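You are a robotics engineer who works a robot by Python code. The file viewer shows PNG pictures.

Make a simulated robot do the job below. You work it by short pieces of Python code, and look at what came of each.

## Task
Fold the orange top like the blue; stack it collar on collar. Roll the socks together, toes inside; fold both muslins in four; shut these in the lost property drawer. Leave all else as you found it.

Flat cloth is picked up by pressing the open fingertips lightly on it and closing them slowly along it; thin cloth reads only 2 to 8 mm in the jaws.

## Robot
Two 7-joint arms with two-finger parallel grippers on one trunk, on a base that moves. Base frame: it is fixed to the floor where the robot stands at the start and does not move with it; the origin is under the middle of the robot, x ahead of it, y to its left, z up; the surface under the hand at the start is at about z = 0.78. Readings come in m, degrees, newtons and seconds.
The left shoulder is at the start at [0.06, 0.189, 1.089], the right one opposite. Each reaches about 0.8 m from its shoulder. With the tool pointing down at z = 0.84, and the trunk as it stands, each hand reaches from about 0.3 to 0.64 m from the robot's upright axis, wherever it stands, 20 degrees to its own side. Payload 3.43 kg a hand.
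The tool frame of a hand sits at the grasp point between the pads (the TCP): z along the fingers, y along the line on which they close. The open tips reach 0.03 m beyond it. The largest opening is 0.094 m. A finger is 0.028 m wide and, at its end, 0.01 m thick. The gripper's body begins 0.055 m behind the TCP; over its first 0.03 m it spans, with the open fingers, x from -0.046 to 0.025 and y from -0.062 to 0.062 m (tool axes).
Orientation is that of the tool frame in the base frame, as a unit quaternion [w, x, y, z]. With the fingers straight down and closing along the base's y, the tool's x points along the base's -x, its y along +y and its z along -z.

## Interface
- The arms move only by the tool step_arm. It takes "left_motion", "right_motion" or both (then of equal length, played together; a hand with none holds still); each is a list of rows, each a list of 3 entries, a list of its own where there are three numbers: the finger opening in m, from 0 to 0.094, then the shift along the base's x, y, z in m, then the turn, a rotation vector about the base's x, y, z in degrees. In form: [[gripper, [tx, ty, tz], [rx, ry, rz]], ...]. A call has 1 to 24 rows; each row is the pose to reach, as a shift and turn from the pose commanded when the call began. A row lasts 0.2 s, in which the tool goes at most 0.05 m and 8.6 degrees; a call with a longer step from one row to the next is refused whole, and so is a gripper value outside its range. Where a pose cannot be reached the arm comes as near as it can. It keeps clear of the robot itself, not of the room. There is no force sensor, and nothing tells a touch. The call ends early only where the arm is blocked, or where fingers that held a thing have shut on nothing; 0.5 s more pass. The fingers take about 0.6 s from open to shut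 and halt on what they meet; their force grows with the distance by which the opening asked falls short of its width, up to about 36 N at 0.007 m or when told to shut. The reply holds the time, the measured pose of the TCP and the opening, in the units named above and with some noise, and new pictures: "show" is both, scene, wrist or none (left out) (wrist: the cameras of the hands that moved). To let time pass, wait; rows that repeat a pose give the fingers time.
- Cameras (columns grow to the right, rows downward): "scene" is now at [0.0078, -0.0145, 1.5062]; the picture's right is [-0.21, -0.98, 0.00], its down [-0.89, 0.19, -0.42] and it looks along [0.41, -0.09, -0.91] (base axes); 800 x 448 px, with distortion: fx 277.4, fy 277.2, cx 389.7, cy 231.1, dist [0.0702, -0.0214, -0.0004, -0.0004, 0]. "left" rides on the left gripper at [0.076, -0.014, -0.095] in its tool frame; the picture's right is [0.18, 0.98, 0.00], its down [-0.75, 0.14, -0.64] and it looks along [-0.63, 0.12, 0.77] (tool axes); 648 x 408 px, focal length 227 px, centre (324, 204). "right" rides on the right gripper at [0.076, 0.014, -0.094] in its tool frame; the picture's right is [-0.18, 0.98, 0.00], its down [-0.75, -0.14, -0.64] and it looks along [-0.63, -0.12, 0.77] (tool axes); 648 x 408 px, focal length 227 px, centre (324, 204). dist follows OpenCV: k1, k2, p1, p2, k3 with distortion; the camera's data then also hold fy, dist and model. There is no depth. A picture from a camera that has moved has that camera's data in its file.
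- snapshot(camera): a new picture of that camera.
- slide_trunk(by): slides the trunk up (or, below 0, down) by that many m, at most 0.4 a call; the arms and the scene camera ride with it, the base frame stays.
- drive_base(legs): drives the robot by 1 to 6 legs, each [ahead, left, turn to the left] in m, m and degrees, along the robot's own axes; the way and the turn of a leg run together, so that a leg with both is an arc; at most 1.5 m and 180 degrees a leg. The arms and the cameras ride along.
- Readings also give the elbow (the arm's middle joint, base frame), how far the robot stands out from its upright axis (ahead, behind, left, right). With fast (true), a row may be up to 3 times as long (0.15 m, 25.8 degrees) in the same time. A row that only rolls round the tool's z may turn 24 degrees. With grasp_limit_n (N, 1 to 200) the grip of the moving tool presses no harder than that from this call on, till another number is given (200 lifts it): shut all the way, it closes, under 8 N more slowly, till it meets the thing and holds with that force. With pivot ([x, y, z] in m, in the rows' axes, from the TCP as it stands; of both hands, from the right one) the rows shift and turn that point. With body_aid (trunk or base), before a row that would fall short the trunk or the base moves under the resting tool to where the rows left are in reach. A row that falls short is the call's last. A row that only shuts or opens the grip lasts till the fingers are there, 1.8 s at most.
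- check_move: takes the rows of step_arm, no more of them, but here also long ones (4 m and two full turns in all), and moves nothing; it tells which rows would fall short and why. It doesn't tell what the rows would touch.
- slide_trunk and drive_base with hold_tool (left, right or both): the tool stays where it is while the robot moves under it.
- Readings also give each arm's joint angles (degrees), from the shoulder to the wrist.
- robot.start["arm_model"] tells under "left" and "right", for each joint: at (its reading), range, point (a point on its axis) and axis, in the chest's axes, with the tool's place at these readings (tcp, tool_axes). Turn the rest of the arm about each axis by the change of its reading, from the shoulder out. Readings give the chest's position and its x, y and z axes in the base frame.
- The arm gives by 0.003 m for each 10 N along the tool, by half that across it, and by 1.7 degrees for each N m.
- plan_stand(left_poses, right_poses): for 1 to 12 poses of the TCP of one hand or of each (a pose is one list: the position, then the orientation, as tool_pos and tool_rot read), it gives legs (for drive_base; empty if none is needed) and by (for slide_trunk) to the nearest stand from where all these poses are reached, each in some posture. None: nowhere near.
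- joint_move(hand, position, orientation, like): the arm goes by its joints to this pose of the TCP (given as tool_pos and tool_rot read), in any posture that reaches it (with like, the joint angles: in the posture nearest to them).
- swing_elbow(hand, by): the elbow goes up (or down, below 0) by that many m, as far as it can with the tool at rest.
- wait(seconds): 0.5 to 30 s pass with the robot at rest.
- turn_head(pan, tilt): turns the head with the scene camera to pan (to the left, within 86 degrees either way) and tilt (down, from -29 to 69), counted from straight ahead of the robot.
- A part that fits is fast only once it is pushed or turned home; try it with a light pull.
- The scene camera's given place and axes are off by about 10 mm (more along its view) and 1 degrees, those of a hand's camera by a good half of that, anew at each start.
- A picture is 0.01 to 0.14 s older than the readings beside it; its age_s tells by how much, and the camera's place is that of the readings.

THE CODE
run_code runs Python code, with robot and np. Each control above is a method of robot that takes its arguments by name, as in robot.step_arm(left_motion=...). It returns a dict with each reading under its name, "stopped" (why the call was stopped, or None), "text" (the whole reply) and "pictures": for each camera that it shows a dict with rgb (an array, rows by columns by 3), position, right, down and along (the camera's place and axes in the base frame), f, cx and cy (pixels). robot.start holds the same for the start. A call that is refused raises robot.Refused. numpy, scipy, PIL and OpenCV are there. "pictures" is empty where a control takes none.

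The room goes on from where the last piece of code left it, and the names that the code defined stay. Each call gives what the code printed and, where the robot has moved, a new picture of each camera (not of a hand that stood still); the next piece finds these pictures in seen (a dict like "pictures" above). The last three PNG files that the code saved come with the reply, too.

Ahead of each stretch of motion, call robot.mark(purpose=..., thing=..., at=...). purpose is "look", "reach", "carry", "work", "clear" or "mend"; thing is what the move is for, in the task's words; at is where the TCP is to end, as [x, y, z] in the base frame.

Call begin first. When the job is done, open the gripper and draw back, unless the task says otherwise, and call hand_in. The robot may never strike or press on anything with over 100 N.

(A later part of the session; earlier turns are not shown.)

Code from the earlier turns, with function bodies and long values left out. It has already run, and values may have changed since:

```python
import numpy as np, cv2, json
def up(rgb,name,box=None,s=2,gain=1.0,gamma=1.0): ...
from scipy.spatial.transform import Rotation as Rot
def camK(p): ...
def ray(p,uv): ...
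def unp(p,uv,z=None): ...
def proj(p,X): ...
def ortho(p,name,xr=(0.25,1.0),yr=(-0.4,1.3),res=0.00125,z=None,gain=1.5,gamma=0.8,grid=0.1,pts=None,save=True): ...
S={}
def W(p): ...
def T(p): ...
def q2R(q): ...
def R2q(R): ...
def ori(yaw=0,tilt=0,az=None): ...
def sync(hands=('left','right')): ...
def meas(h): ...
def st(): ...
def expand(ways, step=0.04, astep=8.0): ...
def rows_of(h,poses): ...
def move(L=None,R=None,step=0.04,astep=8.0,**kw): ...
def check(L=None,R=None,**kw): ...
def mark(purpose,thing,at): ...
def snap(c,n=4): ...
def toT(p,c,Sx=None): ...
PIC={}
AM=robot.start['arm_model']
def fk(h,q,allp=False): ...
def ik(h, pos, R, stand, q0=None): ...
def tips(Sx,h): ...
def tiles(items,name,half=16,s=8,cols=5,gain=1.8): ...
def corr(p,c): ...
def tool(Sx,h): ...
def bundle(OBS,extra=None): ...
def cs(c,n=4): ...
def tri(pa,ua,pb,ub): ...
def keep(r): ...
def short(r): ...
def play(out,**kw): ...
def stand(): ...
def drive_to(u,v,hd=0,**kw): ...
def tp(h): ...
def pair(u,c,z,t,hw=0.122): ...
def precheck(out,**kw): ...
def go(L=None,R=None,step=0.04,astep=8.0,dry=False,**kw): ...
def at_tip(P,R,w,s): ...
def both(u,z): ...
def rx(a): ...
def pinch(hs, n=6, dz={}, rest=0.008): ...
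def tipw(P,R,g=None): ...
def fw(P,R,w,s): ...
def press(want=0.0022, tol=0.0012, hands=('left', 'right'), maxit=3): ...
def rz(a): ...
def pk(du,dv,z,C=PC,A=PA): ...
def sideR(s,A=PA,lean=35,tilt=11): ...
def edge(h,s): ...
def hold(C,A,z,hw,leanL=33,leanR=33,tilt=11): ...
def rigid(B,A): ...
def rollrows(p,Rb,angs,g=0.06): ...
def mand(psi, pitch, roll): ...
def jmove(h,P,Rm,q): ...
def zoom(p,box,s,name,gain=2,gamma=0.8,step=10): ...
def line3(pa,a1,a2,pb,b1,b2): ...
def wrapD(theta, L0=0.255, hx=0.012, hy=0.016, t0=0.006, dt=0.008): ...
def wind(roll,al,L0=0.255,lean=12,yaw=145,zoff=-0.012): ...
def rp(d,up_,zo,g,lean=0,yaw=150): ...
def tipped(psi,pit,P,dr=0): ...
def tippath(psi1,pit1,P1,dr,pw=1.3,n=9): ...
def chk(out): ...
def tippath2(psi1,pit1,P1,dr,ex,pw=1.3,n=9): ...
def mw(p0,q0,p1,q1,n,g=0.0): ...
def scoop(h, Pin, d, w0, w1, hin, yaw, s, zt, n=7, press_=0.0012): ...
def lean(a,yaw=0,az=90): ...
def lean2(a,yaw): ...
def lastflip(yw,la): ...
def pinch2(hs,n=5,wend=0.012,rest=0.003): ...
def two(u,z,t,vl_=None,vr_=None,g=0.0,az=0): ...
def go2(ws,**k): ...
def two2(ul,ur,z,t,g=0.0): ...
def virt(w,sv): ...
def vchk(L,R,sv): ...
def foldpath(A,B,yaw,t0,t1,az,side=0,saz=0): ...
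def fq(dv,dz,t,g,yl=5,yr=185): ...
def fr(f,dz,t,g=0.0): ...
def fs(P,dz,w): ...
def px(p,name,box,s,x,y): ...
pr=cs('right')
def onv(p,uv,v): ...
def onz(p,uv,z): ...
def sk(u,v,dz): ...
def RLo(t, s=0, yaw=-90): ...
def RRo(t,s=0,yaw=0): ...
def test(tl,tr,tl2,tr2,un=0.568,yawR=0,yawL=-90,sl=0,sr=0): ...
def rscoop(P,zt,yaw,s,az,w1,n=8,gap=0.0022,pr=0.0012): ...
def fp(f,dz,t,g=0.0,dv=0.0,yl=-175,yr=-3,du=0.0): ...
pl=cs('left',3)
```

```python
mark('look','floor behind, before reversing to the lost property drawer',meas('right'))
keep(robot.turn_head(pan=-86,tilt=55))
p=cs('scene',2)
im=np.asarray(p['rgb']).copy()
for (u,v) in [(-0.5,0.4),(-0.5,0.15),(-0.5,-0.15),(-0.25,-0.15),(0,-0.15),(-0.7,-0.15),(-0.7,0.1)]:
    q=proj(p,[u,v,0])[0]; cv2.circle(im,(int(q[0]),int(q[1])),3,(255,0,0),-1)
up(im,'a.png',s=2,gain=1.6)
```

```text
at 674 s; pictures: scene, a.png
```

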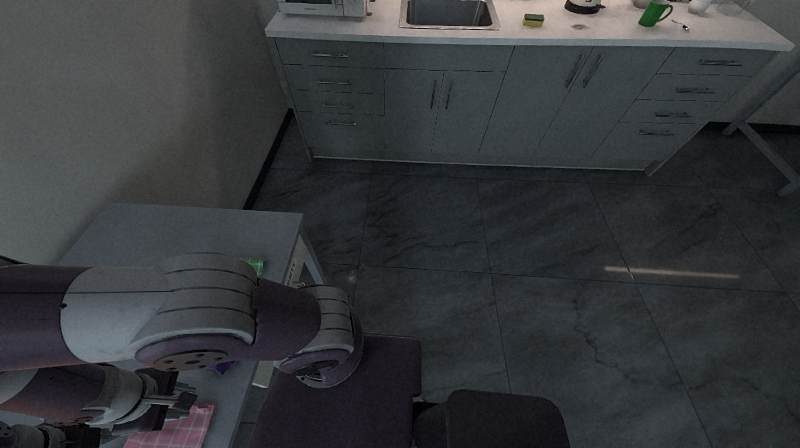

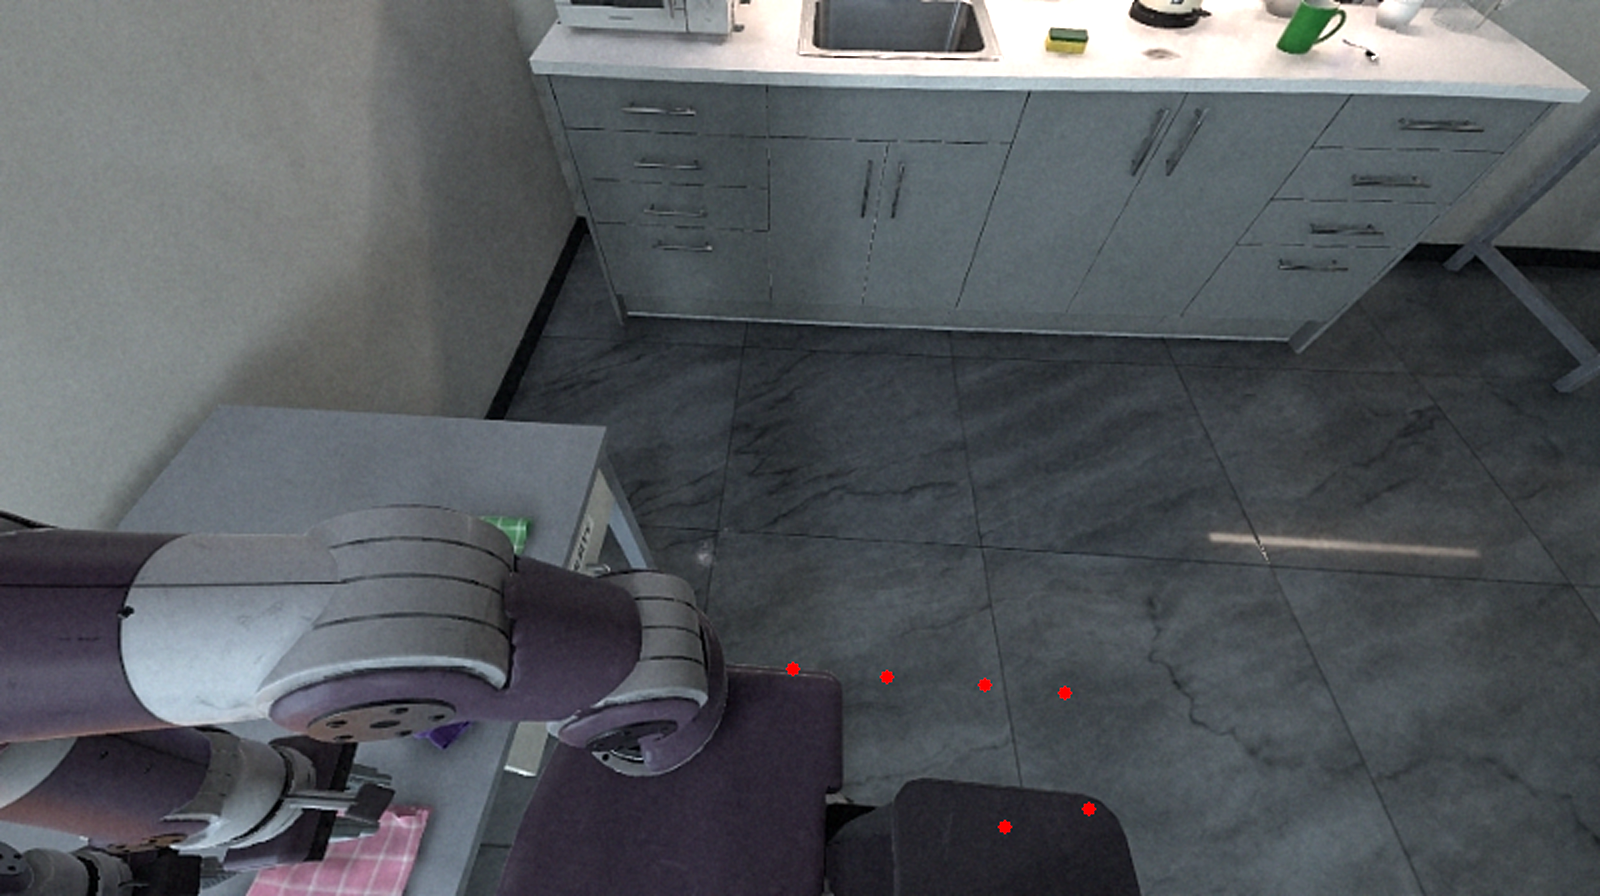

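```python
mark('reach','handle of the lost property drawer',[0.31,-0.054,0.68])
keep(robot.turn_head(pan=0,tilt=55))
drive_to(-0.28,0.10)
st()
ps=cs('scene',4); PIC['drw0']=ps
up(ps['rgb'],'a.png',s=2,gain=1.4)
```

```text
left T [0.1785 0.0791 0.8886] err [0. 0. 0.] z [ 0.  0. -1.] y [ 0.49 -0.87  0.  ] w 0.0297 [-27.5, 43.7, 15.4, 85.5, -0.3, 35.1, -122.5]
right T [ 8.77e-02 -3.00e-04  8.83e-01] err [0. 0. 0.] z [ 0. -0. -1.] y [-0.17  0.99 -0.  ] w 0.0297 [-16.6, 30.2, 19.1, 116.8, -1.1, 13.8, 7.5]
baseT [-0.282  0.1  ] -0.4 chest z 1.1285 head [0.0, 55.0] t 678.5
at 679 s; pictures: scene, right, left, a.png
```

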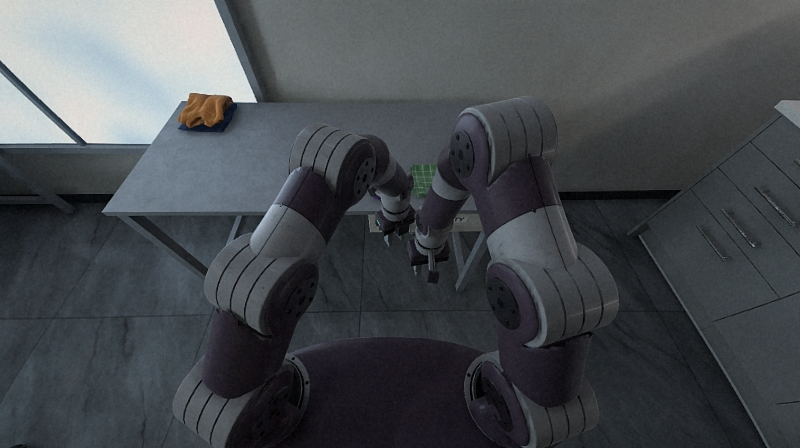

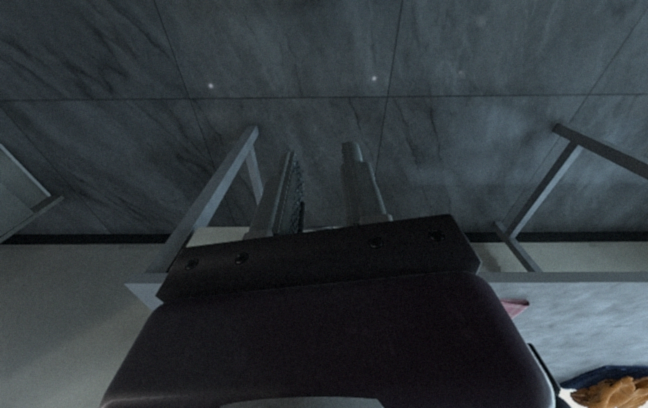

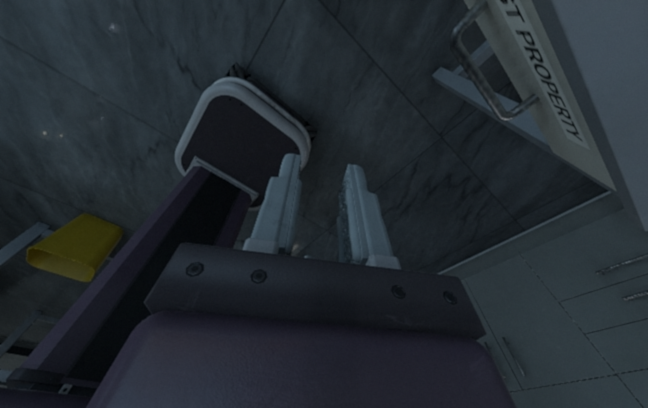

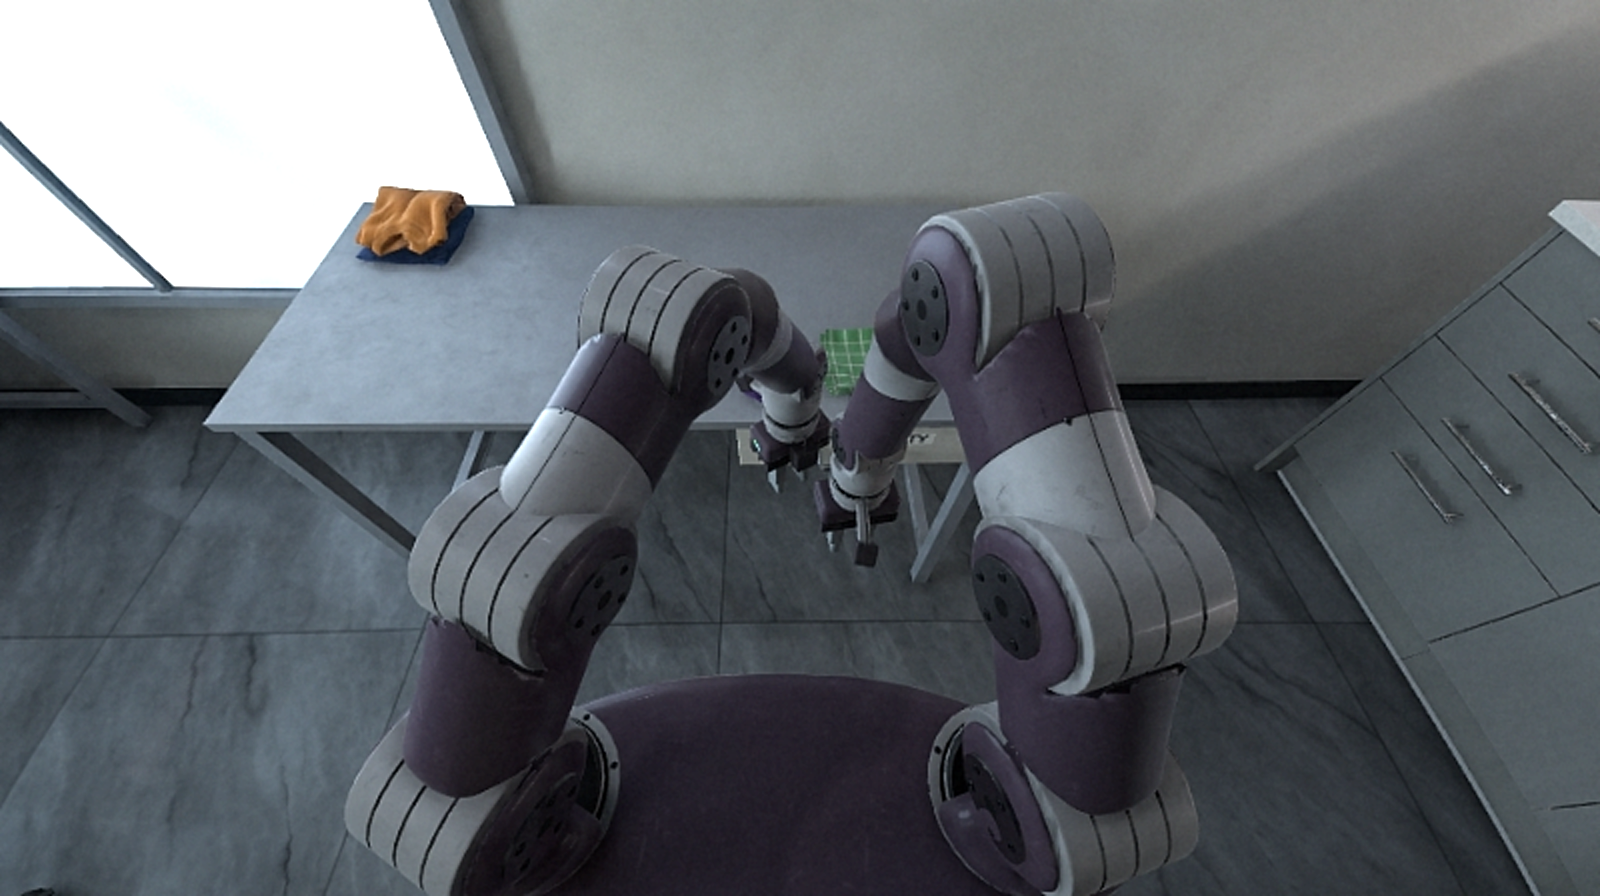

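```python
PIC['drwL0']=cs('left',3)
Rh=ori(90,55,0)
mark('reach','handle of the lost property drawer',[0.31,-0.054,0.68])
go(L=[([0.17,0.27,0.90],ori(-150,0),0.03)],R=[([0.235,-0.054,0.735],Rh,0.04)],step=0.03)
st()
pr=cs('right',4); pl=cs('left',3); ps=cs('scene',3)
PIC['drwR1']=pr; PIC['drwL1']=pl
up(pr['rgb'],'a.png',s=2,gain=2.0); up(PIC['drwL0']['rgb'],'b.png',box=(400,0,648,220),s=4,gain=2.2); up(ps['rgb'],'c.png',box=(330,170,520,290),s=6,gain=1.8)
```

```text
CHECK(12 rows): right hand would fall short: row 12 (row 12: joint 3, 5 at its end (1 is at the shoulder); short by 0.015 m and 6.0 degrees; another posture of the arm reaches the last pose; with body_aid the robot looks for a place from which the rows are in reach)
Traceback (most recent call last):
  File "code239", line 4, in <module>
    go(L=[([0.17,0.27,0.90],ori(-150,0),0.03)],R=[([0.235,-0.054,0.735],Rh,0.04)],step=0.03)
    ~~^^^^^^^^^^^^^^^^^^^^^^^^^^^^^^^^^^^^^^^^^^^^^^^^^^^^^^^^^^^^^^^^^^^^^^^^^^^^^^^^^^^^^^
  File "code23", line 16, in go
    if not ok: raise RuntimeError('not run')
               ^^^^^^^^^^^^^^^^^^^^^^^^^^^^^
RuntimeError: not run
at 679 s; pictures: scene
```

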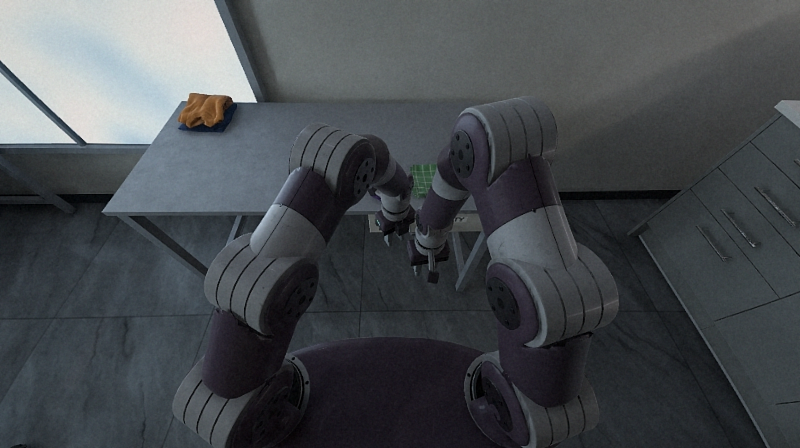

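```python
sv=stand()
Pp=np.array([0.235,-0.054,0.735])
q,e,ea=ik('right',Pp,Rh,sv,[5,70,10,85,0,-60,95]); print(np.round(q,1),e,ea)
q0=np.array(S['right_joint angles'])
def fkT(h,q,sv):
    a,b,P=fk(h,q,True); Rz=Rot.from_euler('z',sv[2],degrees=True)
    f=lambda p: Rz.apply(np.array(p)+[0.005,0,0])+[sv[0],sv[1],sv[3]]
    return f(a),Rz.as_matrix()@b,[f(p) for p in P]
for f in np.linspace(0,1,6):
    a,b,P=fkT('right',q0+(q-q0)*f,sv); print(np.round(a,3),np.round(b[:,2],2),'elbow',np.round(P[3],2),'wrist',np.round(P[5],2))
# alternatives by rows
for mid in ([0.10,-0.089,0.86],[0.12,-0.089,0.84],[0.16,-0.089,0.83]):
    for tl in (10,20,30):
        out=expand({'right':[(mid,ori(40,tl,0),0.035),([0.19,-0.075,0.77],ori(70,45,0),0.04),(Pp,Rh,0.04)]},0.03)
        print(mid,tl,chk(out)[1][:120])
```

```text
[  1.4  42.5  93.   29.7 162.   39.3 102.9] 9.426902838510685 10.077377886139633
[ 0.09  -0.     0.885] [ 0. -0. -1.] elbow [-0.01 -0.03  1.34] wrist [0.09 0.   1.09]
[0.101 0.019 0.839] [-0.07  0.16 -0.98] elbow [ 0.02 -0.04  1.29] wrist [ 0.12 -0.01  1.04]
[0.128 0.042 0.798] [-0.    0.37 -0.93] elbow [ 0.03 -0.05  1.24] wrist [ 0.13 -0.03  0.99]
[0.173 0.048 0.767] [ 0.23  0.51 -0.83] elbow [ 0.02 -0.07  1.19] wrist [ 0.13 -0.06  0.94]
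[0.218 0.014 0.747] [ 0.54  0.45 -0.71] elbow [ 0.01 -0.08  1.15] wrist [ 0.11 -0.08  0.89]
[ 0.238 -0.063  0.735] [ 0.79  0.17 -0.59] elbow [-0.03 -0.09  1.11] wrist [ 0.08 -0.1   0.86]
[0.1, -0.089, 0.86] 10 right hand would fall short: row 9, 10, 11, 12, 13 (row 9: joint 3, 5 at its end (1 is at the shoulder); short by 0.021 
[0.1, -0.089, 0.86] 20 every row is in reach
[0.1, -0.089, 0.86] 30 right hand would fall short: row 6, 7, 8, 9, 10, 11, 12, 13, 14 (row 6: joint 2, 5 at its end (1 is at the shoulder); sh
[0.12, -0.089, 0.84] 10 right hand would fall short: row 9, 10, 11, 12, 13 (row 9: joint 3, 5 at its end (1 is at the shoulder); short by 0.015 
[0.12, -0.089, 0.84] 20 every row is in reach
[0.12, -0.089, 0.84] 30 right hand would fall short: row 6, 7, 8, 9, 10, 11, 12, 13, 14 (row 6: joint 3, 5 at its end (1 is at the shoulder); sh
[0.16, -0.089, 0.83] 10 right hand would fall short: row 10, 11, 12, 13, 14 (row 10: joint 3, 5 at its end (1 is at the shoulder); short by 0.00
[0.16, -0.089, 0.83] 20 right hand would fall short: row 9, 10, 11, 12, 13 (row 9: joint 3, 5 at its end (1 is at the shoulder); short by 0.014 
[0.16, -0.089, 0.83] 30 right hand would fall short: row 6, 7, 8, 9, 10, 11, 12, 13, 14 (row 6: joint 3 at its end (1 is at the shoulder); short
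at 679 s; pictures: scene
```

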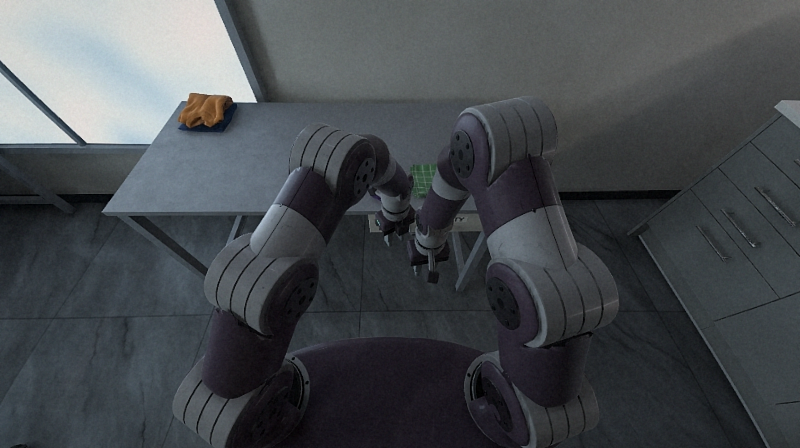

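```python
for g in ([-16,30,19,116,0,13,7],[5,45,10,95,0,-60,90],[5,45,10,95,0,-60,-90],[0,50,30,90,0,-60,90]):
    q,e,ea=ik('right',Pp,Rh,sv,g); print(np.round(q,1),round(e,1),round(ea,1))
q,e,ea=ik('right',Pp,Rh,sv,[5,45,10,95,0,-60,90])
for f in np.linspace(0,1,6):
    a,b,P=fkT('right',q0+(q-q0)*f,sv); print(np.round(a,3),np.round(b[:,2],2),'elbow',np.round(P[3],2),'wrist',np.round(P[5],2))
```

```text
[ -7.3  65.5  37.7  84.6   6.4 -62.6 -88.9] 0.0 0.0
[  1.4  42.5  93.   29.7 162.   39.3 102.9] 9.4 10.1
[ -7.3  73.1  22.8  95.    6.2 -65.8 -88.6] 0.0 0.0
[  1.4  42.5  93.   29.7 162.   39.3 102.9] 9.4 10.1
[ 0.09  -0.     0.885] [ 0. -0. -1.] elbow [-0.01 -0.03  1.34] wrist [0.09 0.   1.09]
[0.101 0.019 0.839] [-0.07  0.16 -0.98] elbow [ 0.02 -0.04  1.29] wrist [ 0.12 -0.01  1.04]
[0.128 0.042 0.798] [-0.    0.37 -0.93] elbow [ 0.03 -0.05  1.24] wrist [ 0.13 -0.03  0.99]
[0.173 0.048 0.767] [ 0.23  0.51 -0.83] elbow [ 0.02 -0.07  1.19] wrist [ 0.13 -0.06  0.94]
[0.218 0.014 0.747] [ 0.54  0.45 -0.71] elbow [ 0.01 -0.08  1.15] wrist [ 0.11 -0.08  0.89]
[ 0.238 -0.063  0.735] [ 0.79  0.17 -0.59] elbow [-0.03 -0.09  1.11] wrist [ 0.08 -0.1   0.86]
at 679 s; pictures: none, as the robot has not moved
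```

```python
q,e,ea=ik('right',Pp,Rh,sv,[-16,30,19,116,0,13,7])
okp=True
for f in np.linspace(0,1,7):
    a,b,P=fkT('right',q0+(q-q0)*f,sv); print(np.round(a,3),np.round(b[:,2],2),'elbow',np.round(P[3],2),'wrist',np.round(P[5],2))
    if a[0]+0.03>0.31 or a[1]>0.08: okp=False
print(okp)
if okp:
    mark('reach','handle of the lost property drawer',[0.31,-0.054,0.68])
    go(L=[([0.17,0.27,0.90],ori(-150,0),0.03)],R=[(None,None,0.04)],step=0.045)
    jmove('right',Pp,Rh,q)
    st()
    pr=cs('right',4); pl=cs('left',3); ps=cs('scene',3)
    PIC['drwR1']=pr; PIC['drwL1']=pl
    up(pr['rgb'],'a.png',s=2,gain=2.0); up(PIC['drwL0']['rgb'],'b.png',box=(400,0,648,220),s=4,gain=2.2); up(ps['rgb'],'c.png',box=(330,170,520,290),s=6,gain=1.8)
```

```text
[ 0.09  -0.     0.885] [ 0. -0. -1.] elbow [-0.01 -0.03  1.34] wrist [0.09 0.   1.09]
[0.131 0.003 0.85 ] [ 0.16  0.04 -0.99] elbow [ 0.02 -0.03  1.31] wrist [ 0.1  -0.01  1.05]
[0.167 0.    0.818] [ 0.31  0.07 -0.95] elbow [ 0.04 -0.03  1.28] wrist [ 0.1  -0.01  1.01]
[ 0.196 -0.008  0.79 ] [ 0.46  0.07 -0.89] elbow [ 0.05 -0.03  1.24] wrist [ 0.1  -0.02  0.97]
[ 0.218 -0.02   0.767] [ 0.59  0.06 -0.8 ] elbow [ 0.06 -0.04  1.2 ] wrist [ 0.1  -0.03  0.93]
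[ 0.231 -0.036  0.748] [ 0.72  0.04 -0.7 ] elbow [ 0.07 -0.05  1.16] wrist [ 0.08 -0.04  0.89]
[ 0.235 -0.054  0.735] [ 0.82  0.   -0.57] elbow [ 0.07 -0.05  1.13] wrist [ 0.07 -0.05  0.85]
True
left T [0.1706 0.271  0.8997] err [ 0.6  1.  -0.3] z [ 0.  0. -1.] y [ 0.5  -0.87  0.  ] w 0.0297 [-2.4, 32.2, 21.1, 99.2, -0.1, 27.1, -147.2]
right T [ 0.2344 -0.0547  0.7349] err [-0.6 -0.7 -0.1] z [ 0.82  0.   -0.58] y [-0.58  0.   -0.82] w 0.0405 [-6.8, 64.6, 38.6, 84.3, 5.8, -62.4, -88.8]
baseT [-0.282  0.1  ] -0.4 chest z 1.1285 head [0.0, 55.0] t 683.1
at 683 s; pictures: scene, right, left, a.png, b.png, c.png
```

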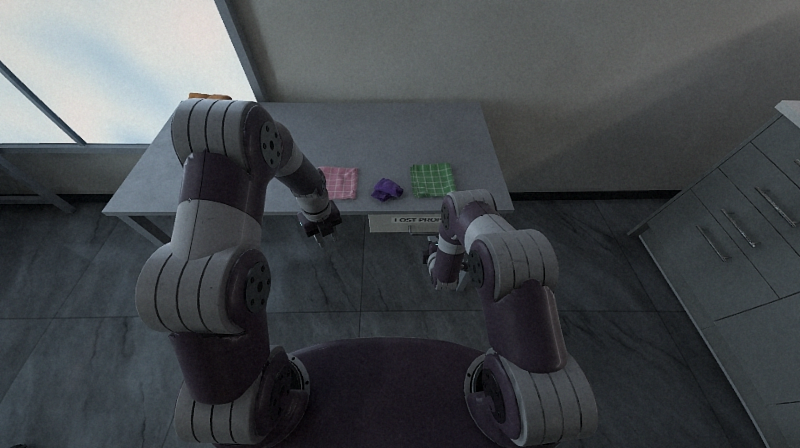

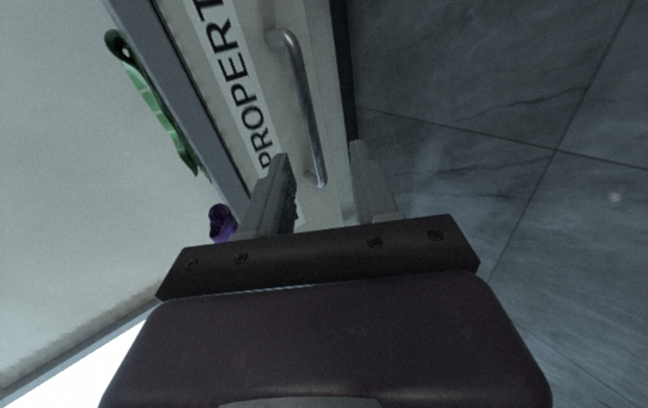

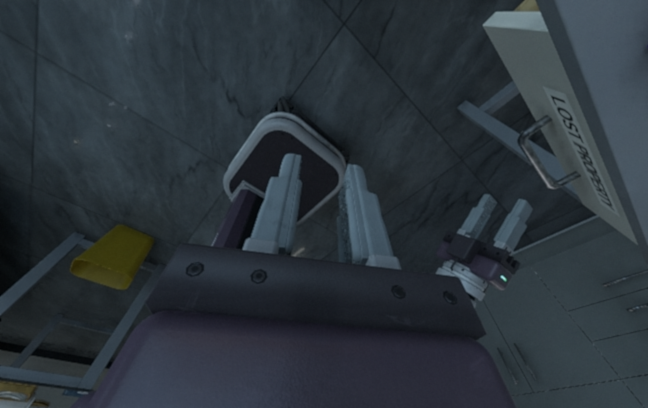

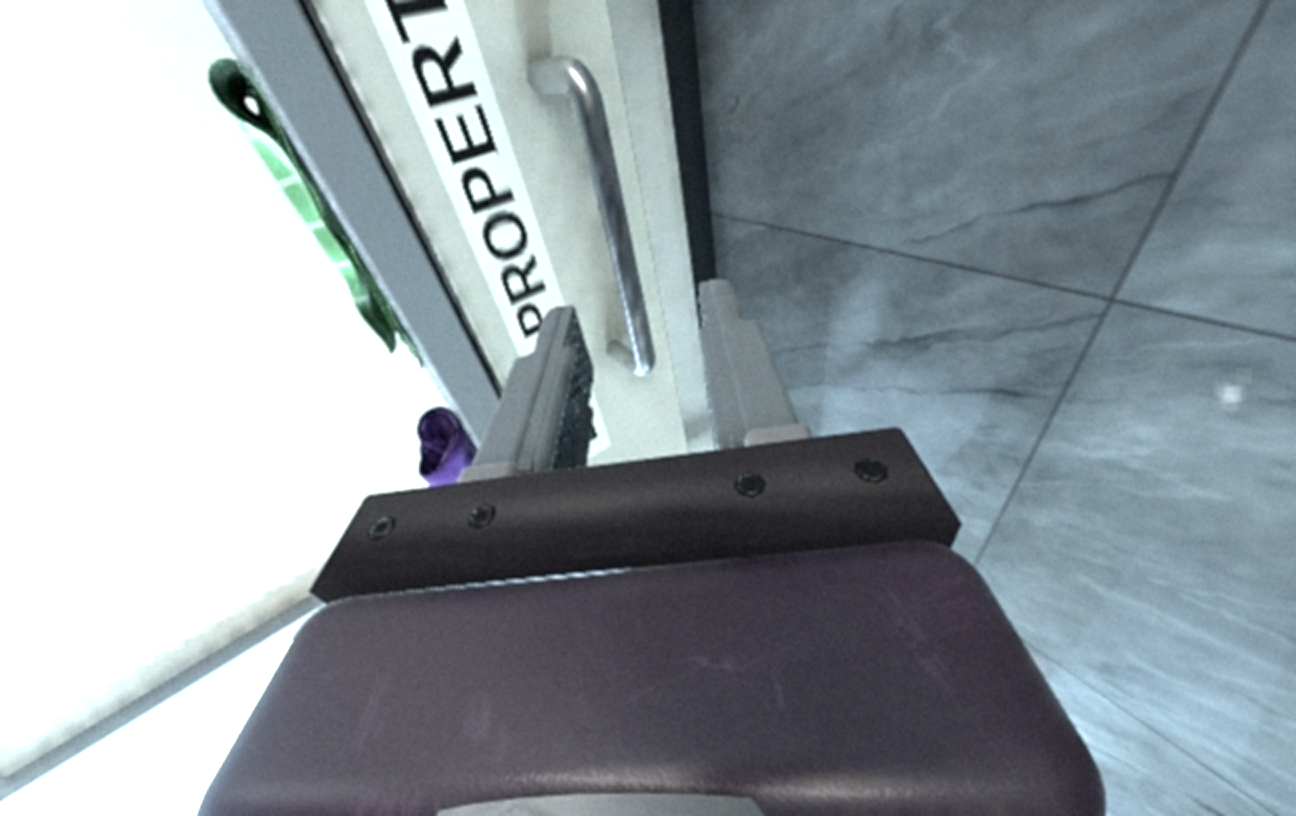

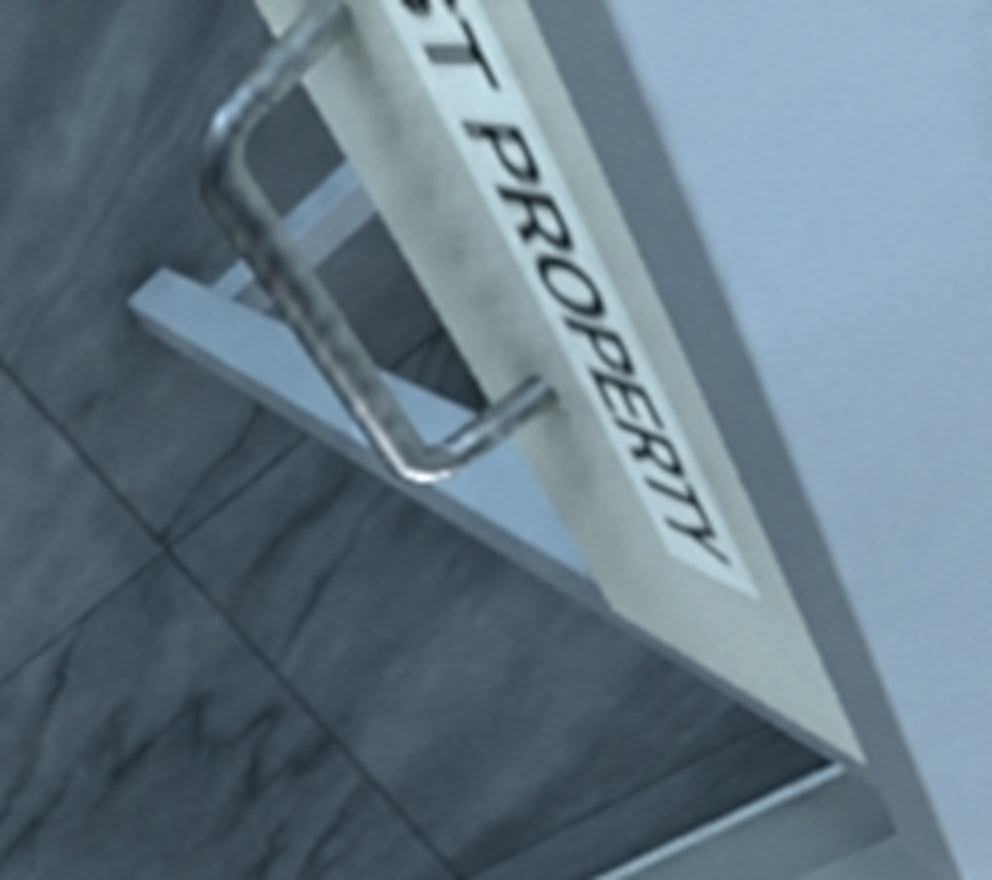

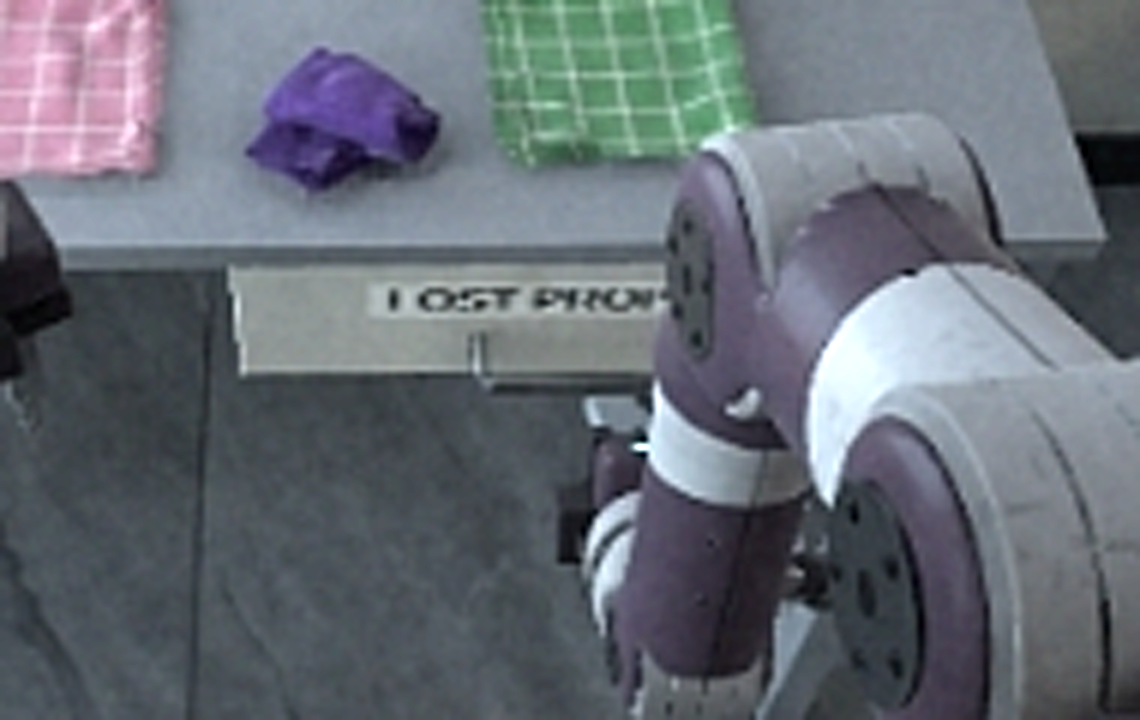

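```python
A=PIC['drwL0'];B=PIC['drwR1']
for n,a,b in [('Rroot',(536.2,98),(272.5,39)),('Rcorner',(505,117.5),(290,37.5)),('Lcorner',(455.5,37.5),(321.5,184)),('Lroot',(486,4),(307.5,175))]:
    P,e=tri(A,a,B,b); print(n,np.round(P,4),round(e,4))
# bar as a line along v: intersect the planes seen by the two cameras
def plane(p,a,b):
    o,d1=ray(p,np.array(a,float)); _,d2=ray(p,np.array(b,float)); n=np.cross(d1[0],d2[0]); n/=np.linalg.norm(n); return n,n@o
n1,c1=plane(A,(400+240/4,215/4),(400+385/4,425/4)); n2,c2=plane(B,(597/2,140/2),(636/2,320/2))
print(n1,n2)
for v in (-0.1,-0.054,0):
    print(v,np.linalg.solve([[n1[0],n1[2]],[n2[0],n2[2]]],[c1-n1[1]*v,c2-n2[1]*v]))
up(B['rgb'],'a.png',box=(90,10,260,250),s=5,gain=1.3)
```

```text
Rroot [ 0.3508 -0.1221  0.6859] 0.0068
Rcorner [ 0.3166 -0.1201  0.6859] 0.0112
Lcorner [0.3197 0.0106 0.6866] 0.0097
Lroot [0.3529 0.0128 0.6858] 0.0081
[-0.975321   -0.01072847 -0.22053085] [ 0.46789831 -0.00314071  0.88377673]
-0.1 [0.31133065 0.69233305]
-0.054 [0.31071386 0.69282308]
0 [0.30998979 0.69339832]
at 683 s; pictures: a.png
```

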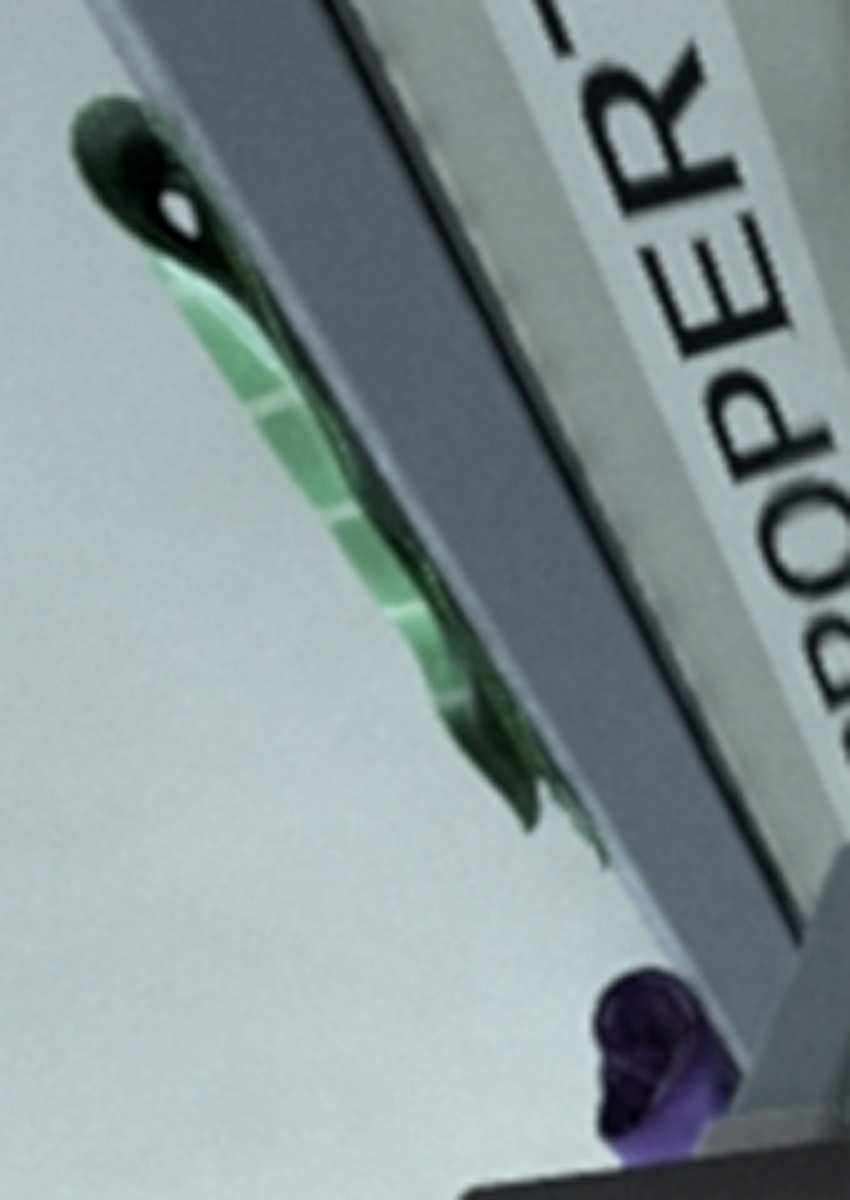

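```python
bar=np.array([0.313,-0.054,0.690]); zt_=Rh.apply([0,0,1])
Pg=bar-0.016*zt_
go(R=[(Pg-0.035*zt_,Rh,0.036),(Pg,Rh,0.036)],step=[0.03,0.018])
st()
pr=cs('right',4); PIC['drwR2']=pr
up(pr['rgb'],'a.png',s=2,gain=1.4); pl=cs('left',3); up(pl['rgb'],'b.png',box=(440,60,648,280),s=4,gain=2.0)
```

```text
left T [0.1708 0.271  0.8996] err [ 0.8  1.  -0.4] z [ 0.  0. -1.] y [ 0.5  -0.87  0.  ] w 0.0297 [-2.4, 32.2, 21.1, 99.3, -0.1, 27.1, -147.2]
right T [ 0.2993 -0.0539  0.6989] err [-0.6  0.1 -0.3] z [ 0.82  0.   -0.58] y [-0.58  0.   -0.82] w 0.0356 [-5.9, 77.1, 29.8, 68.3, 5.7, -50.2, -90.3]
baseT [-0.282  0.1  ] -0.4 chest z 1.1284 head [0.0, 55.0] t 684.4
at 684 s; pictures: scene, right, a.png, b.png
```

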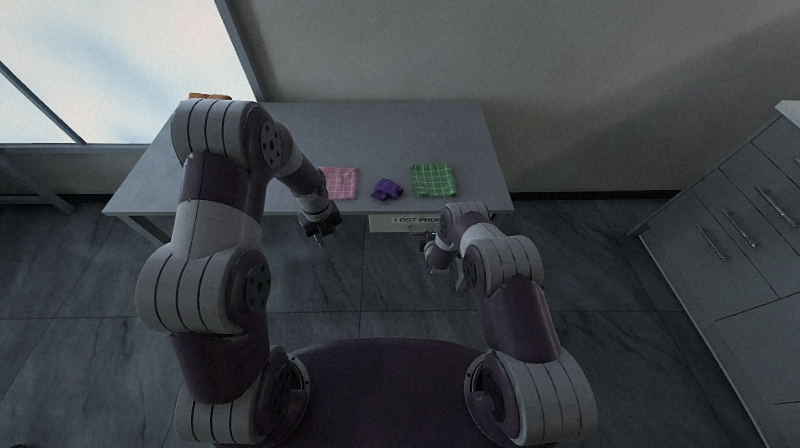

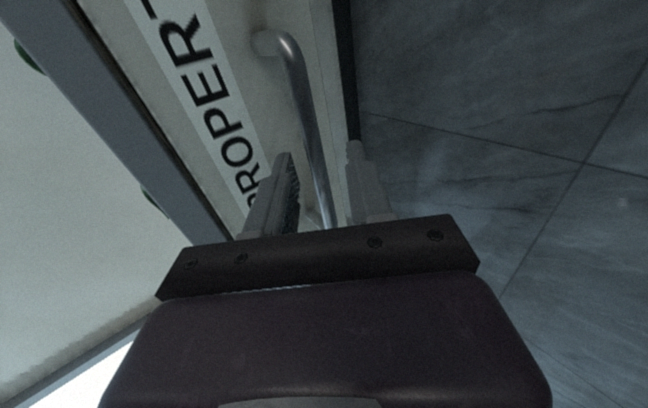

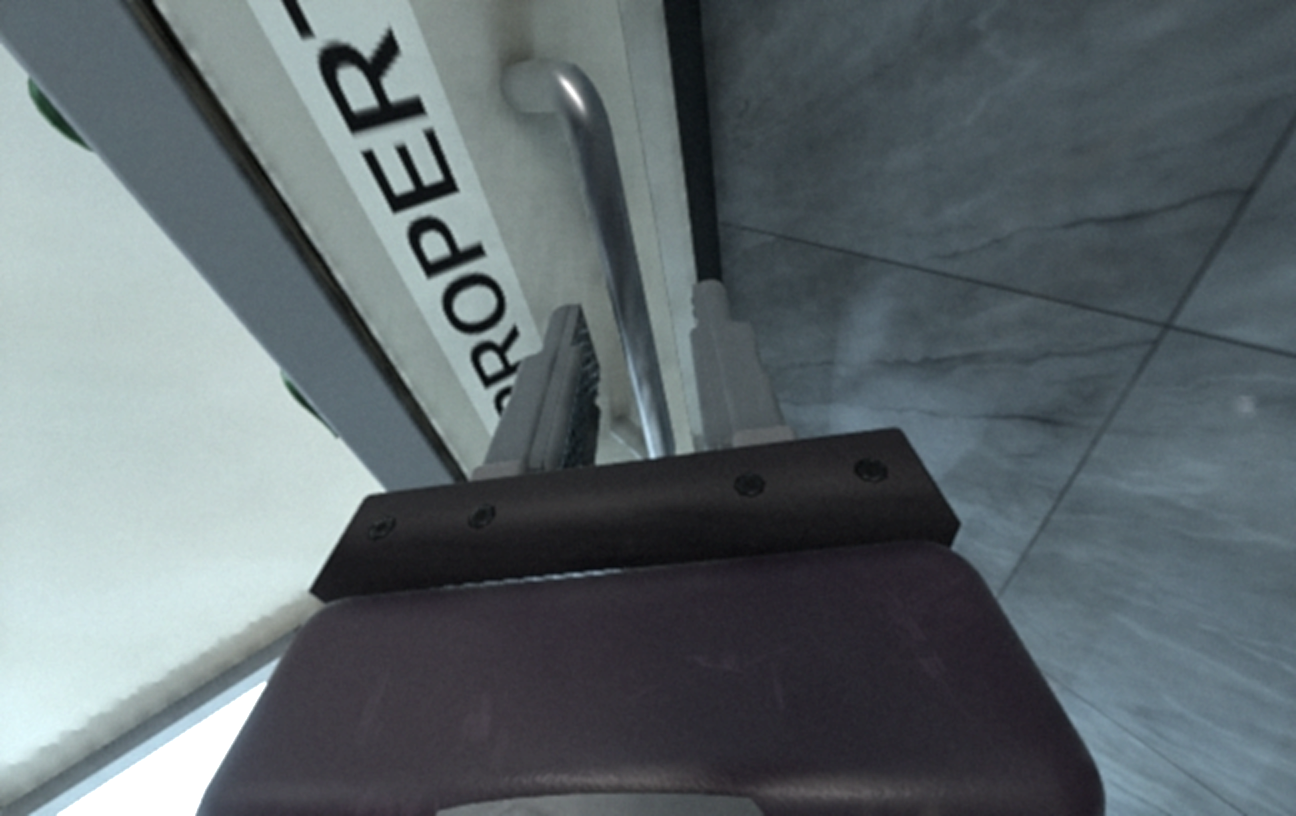

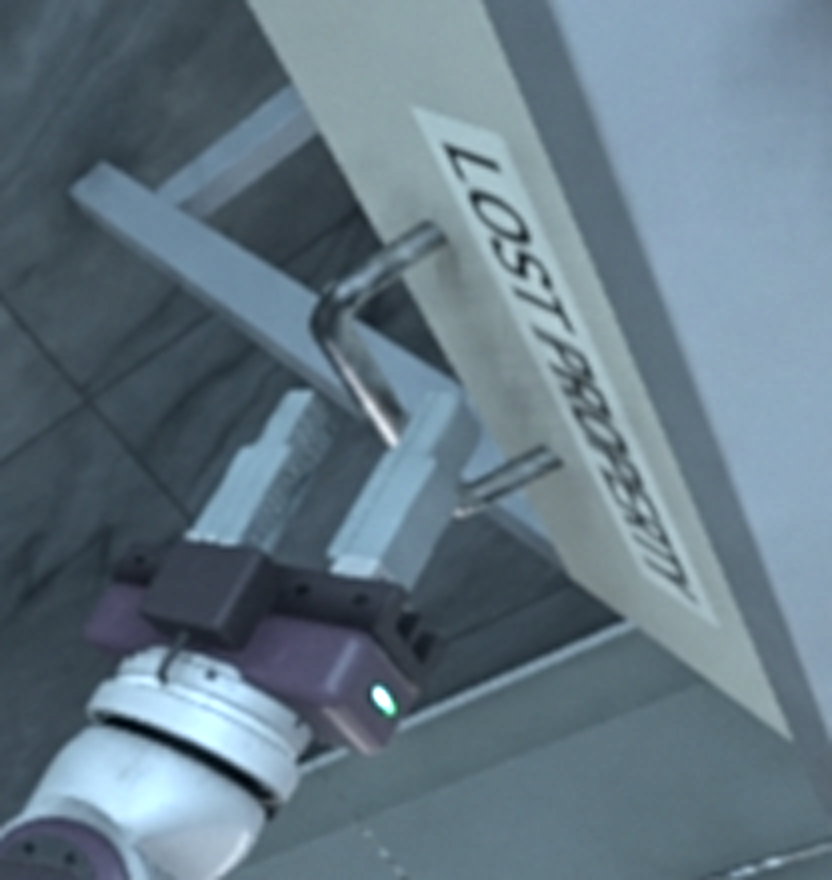

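```python
c=lambda x,y:(440+x/4,60+y/4)
ut=onv(pl,c(450,393),-0.04); ui=onv(pl,c(432,393),-0.04); li=onv(pl,c(312,392),-0.04)
print('upper outer',ut,'upper inner',ui,'lower inner',li)
n3,c3=plane(pl,c(335,350),c(385,430)); n4,c4=plane(pr,(600/2,180/2),(655/2,430/2))
b=np.linalg.solve([[n3[0],n3[2]],[n4[0],n4[2]]],[c3+n3[1]*0.04,c4+n4[1]*0.04]); print('bar',b)
b=np.array([b[0],-0.04,b[1]]); print('depth in the jaws by left view',((ui+li)/2-b)@zt_, 'by told pose',(meas('right')+0.03*zt_-b)@zt_)
print('roots',onv(pl,c(438,232),0.0128),onv(pl,c(555,456),-0.122))
print(tri(B,(272.5,39),pr,(262,43)),tri(B,(307.5,175),pr,(309,217)))
```

```text
upper outer [ 0.32948514 -0.04        0.69299895] upper inner [ 0.32638337 -0.04        0.68874498] lower inner [ 0.30351752 -0.04        0.65653562]
bar [0.30754895 0.69441042]
depth in the jaws by left view 0.01854977748245329 by told pose 0.020683565876618643
roots [0.3536892  0.0128     0.67421861] [ 0.35234792 -0.122       0.67895709]
(array([ 0.3619772 , -0.12439395,  0.68371901]), np.float64(0.0006780702502446138)) (array([0.34973224, 0.00606693, 0.6910627 ]), np.float64(0.0016502121567385788))
at 684 s; pictures: none, as the robot has not moved
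```

```python
Pg2=Pg+0.009*zt_
go(R=[(Pg2,Rh,0.026),(Pg2,Rh,0.0)],step=0.01)
st()
pr=cs('right',3); pl=cs('left',3); up(pl['rgb'],'b.png',box=(440,60,648,280),s=4,gain=2.0)
out=expand({'right':[(Pg2+[-0.30,0,0],Rh,0.0)]},0.025); print(chk(out))
```

```text
left T [0.1698 0.2716 0.8993] err [-0.2  1.6 -0.7] z [ 0. -0. -1.] y [ 0.5  -0.87  0.  ] w 0.0297 [-2.4, 32.6, 21.0, 98.9, -0.1, 27.3, -147.2]
right T [ 0.3047 -0.0536  0.6981] err [-2.5  0.4  4.1] z [ 0.82  0.   -0.57] y [-0.57 -0.   -0.82] w 0.0116 [-5.7, 78.3, 28.9, 66.7, 5.6, -49.2, -90.8]
baseT [-0.282  0.1  ] -0.4 chest z 1.1286 head [0.0, 55.0] t 685.1
(True, 'every row is in reach')
at 685 s; pictures: scene, right, b.png
```

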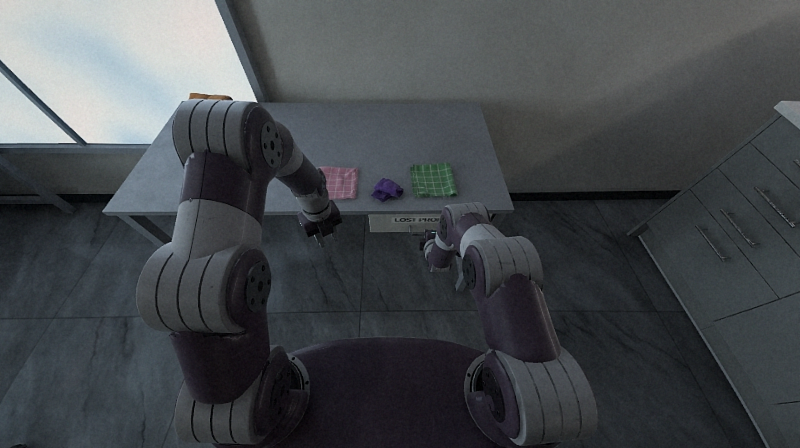

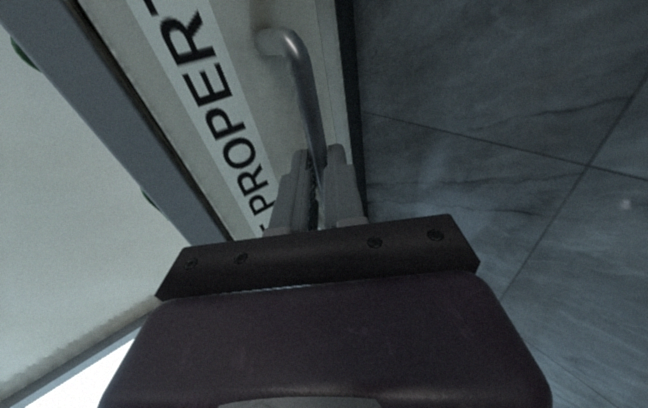

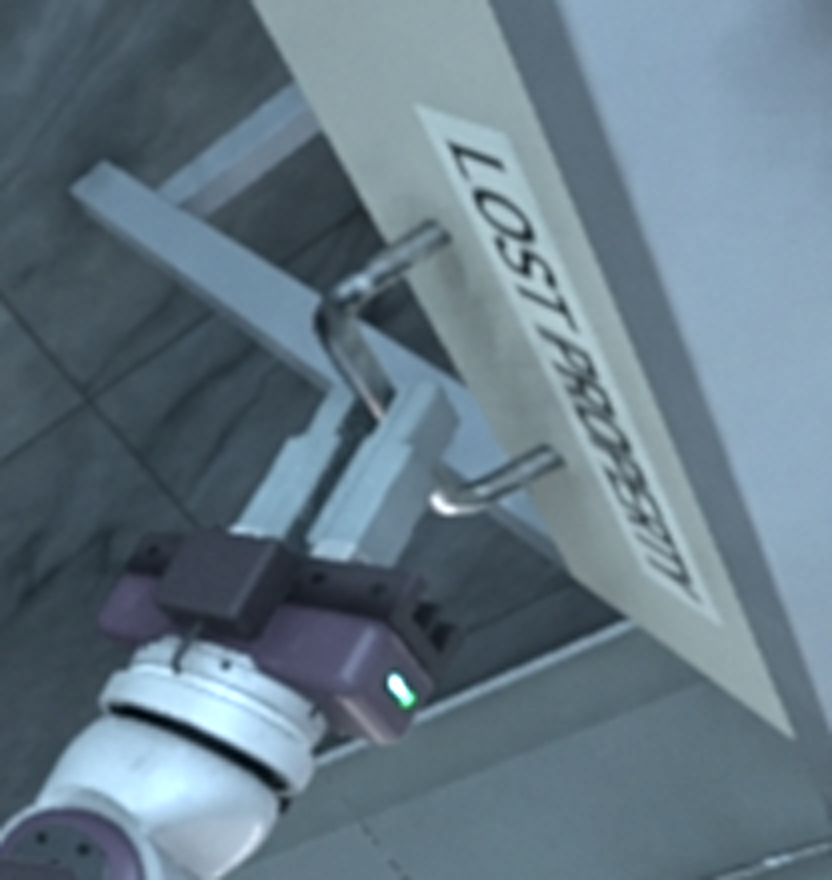

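```python
Pd=meas('right').copy(); Pd[2]=0.6975
mark('work','pull the lost property drawer open',Pd+[-0.28,0,0])
go(R=[(Pd+[-0.02,0,0],Rh,0.0),(Pd+[-0.19,0,0],Rh,0.0)],step=[0.01,0.025])
st()
ps=cs('scene',3); pl=cs('left',3); up(pl['rgb'],'b.png',s=2,gain=1.6); up(ps['rgb'],'c.png',box=(330,170,520,320),s=6,gain=1.8)
```

```text
left T [0.1705 0.2709 0.8999] err [ 0.5  0.9 -0.1] z [ 0.  0. -1.] y [ 0.5  -0.87  0.  ] w 0.0297 [-2.4, 32.3, 21.0, 99.2, 0.0, 27.4, -147.2]
right T [ 0.1155 -0.0534  0.697 ] err [ 0.7  0.2 -0.5] z [ 0.82  0.   -0.57] y [-0.57 -0.   -0.82] w 0.0116 [-11.9, 70.0, 51.2, 86.6, 9.3, -82.4, -84.7]
baseT [-0.282  0.1  ] -0.4 chest z 1.1283 head [0.0, 55.0] t 687.5
at 688 s; pictures: scene, right, b.png, c.png
```

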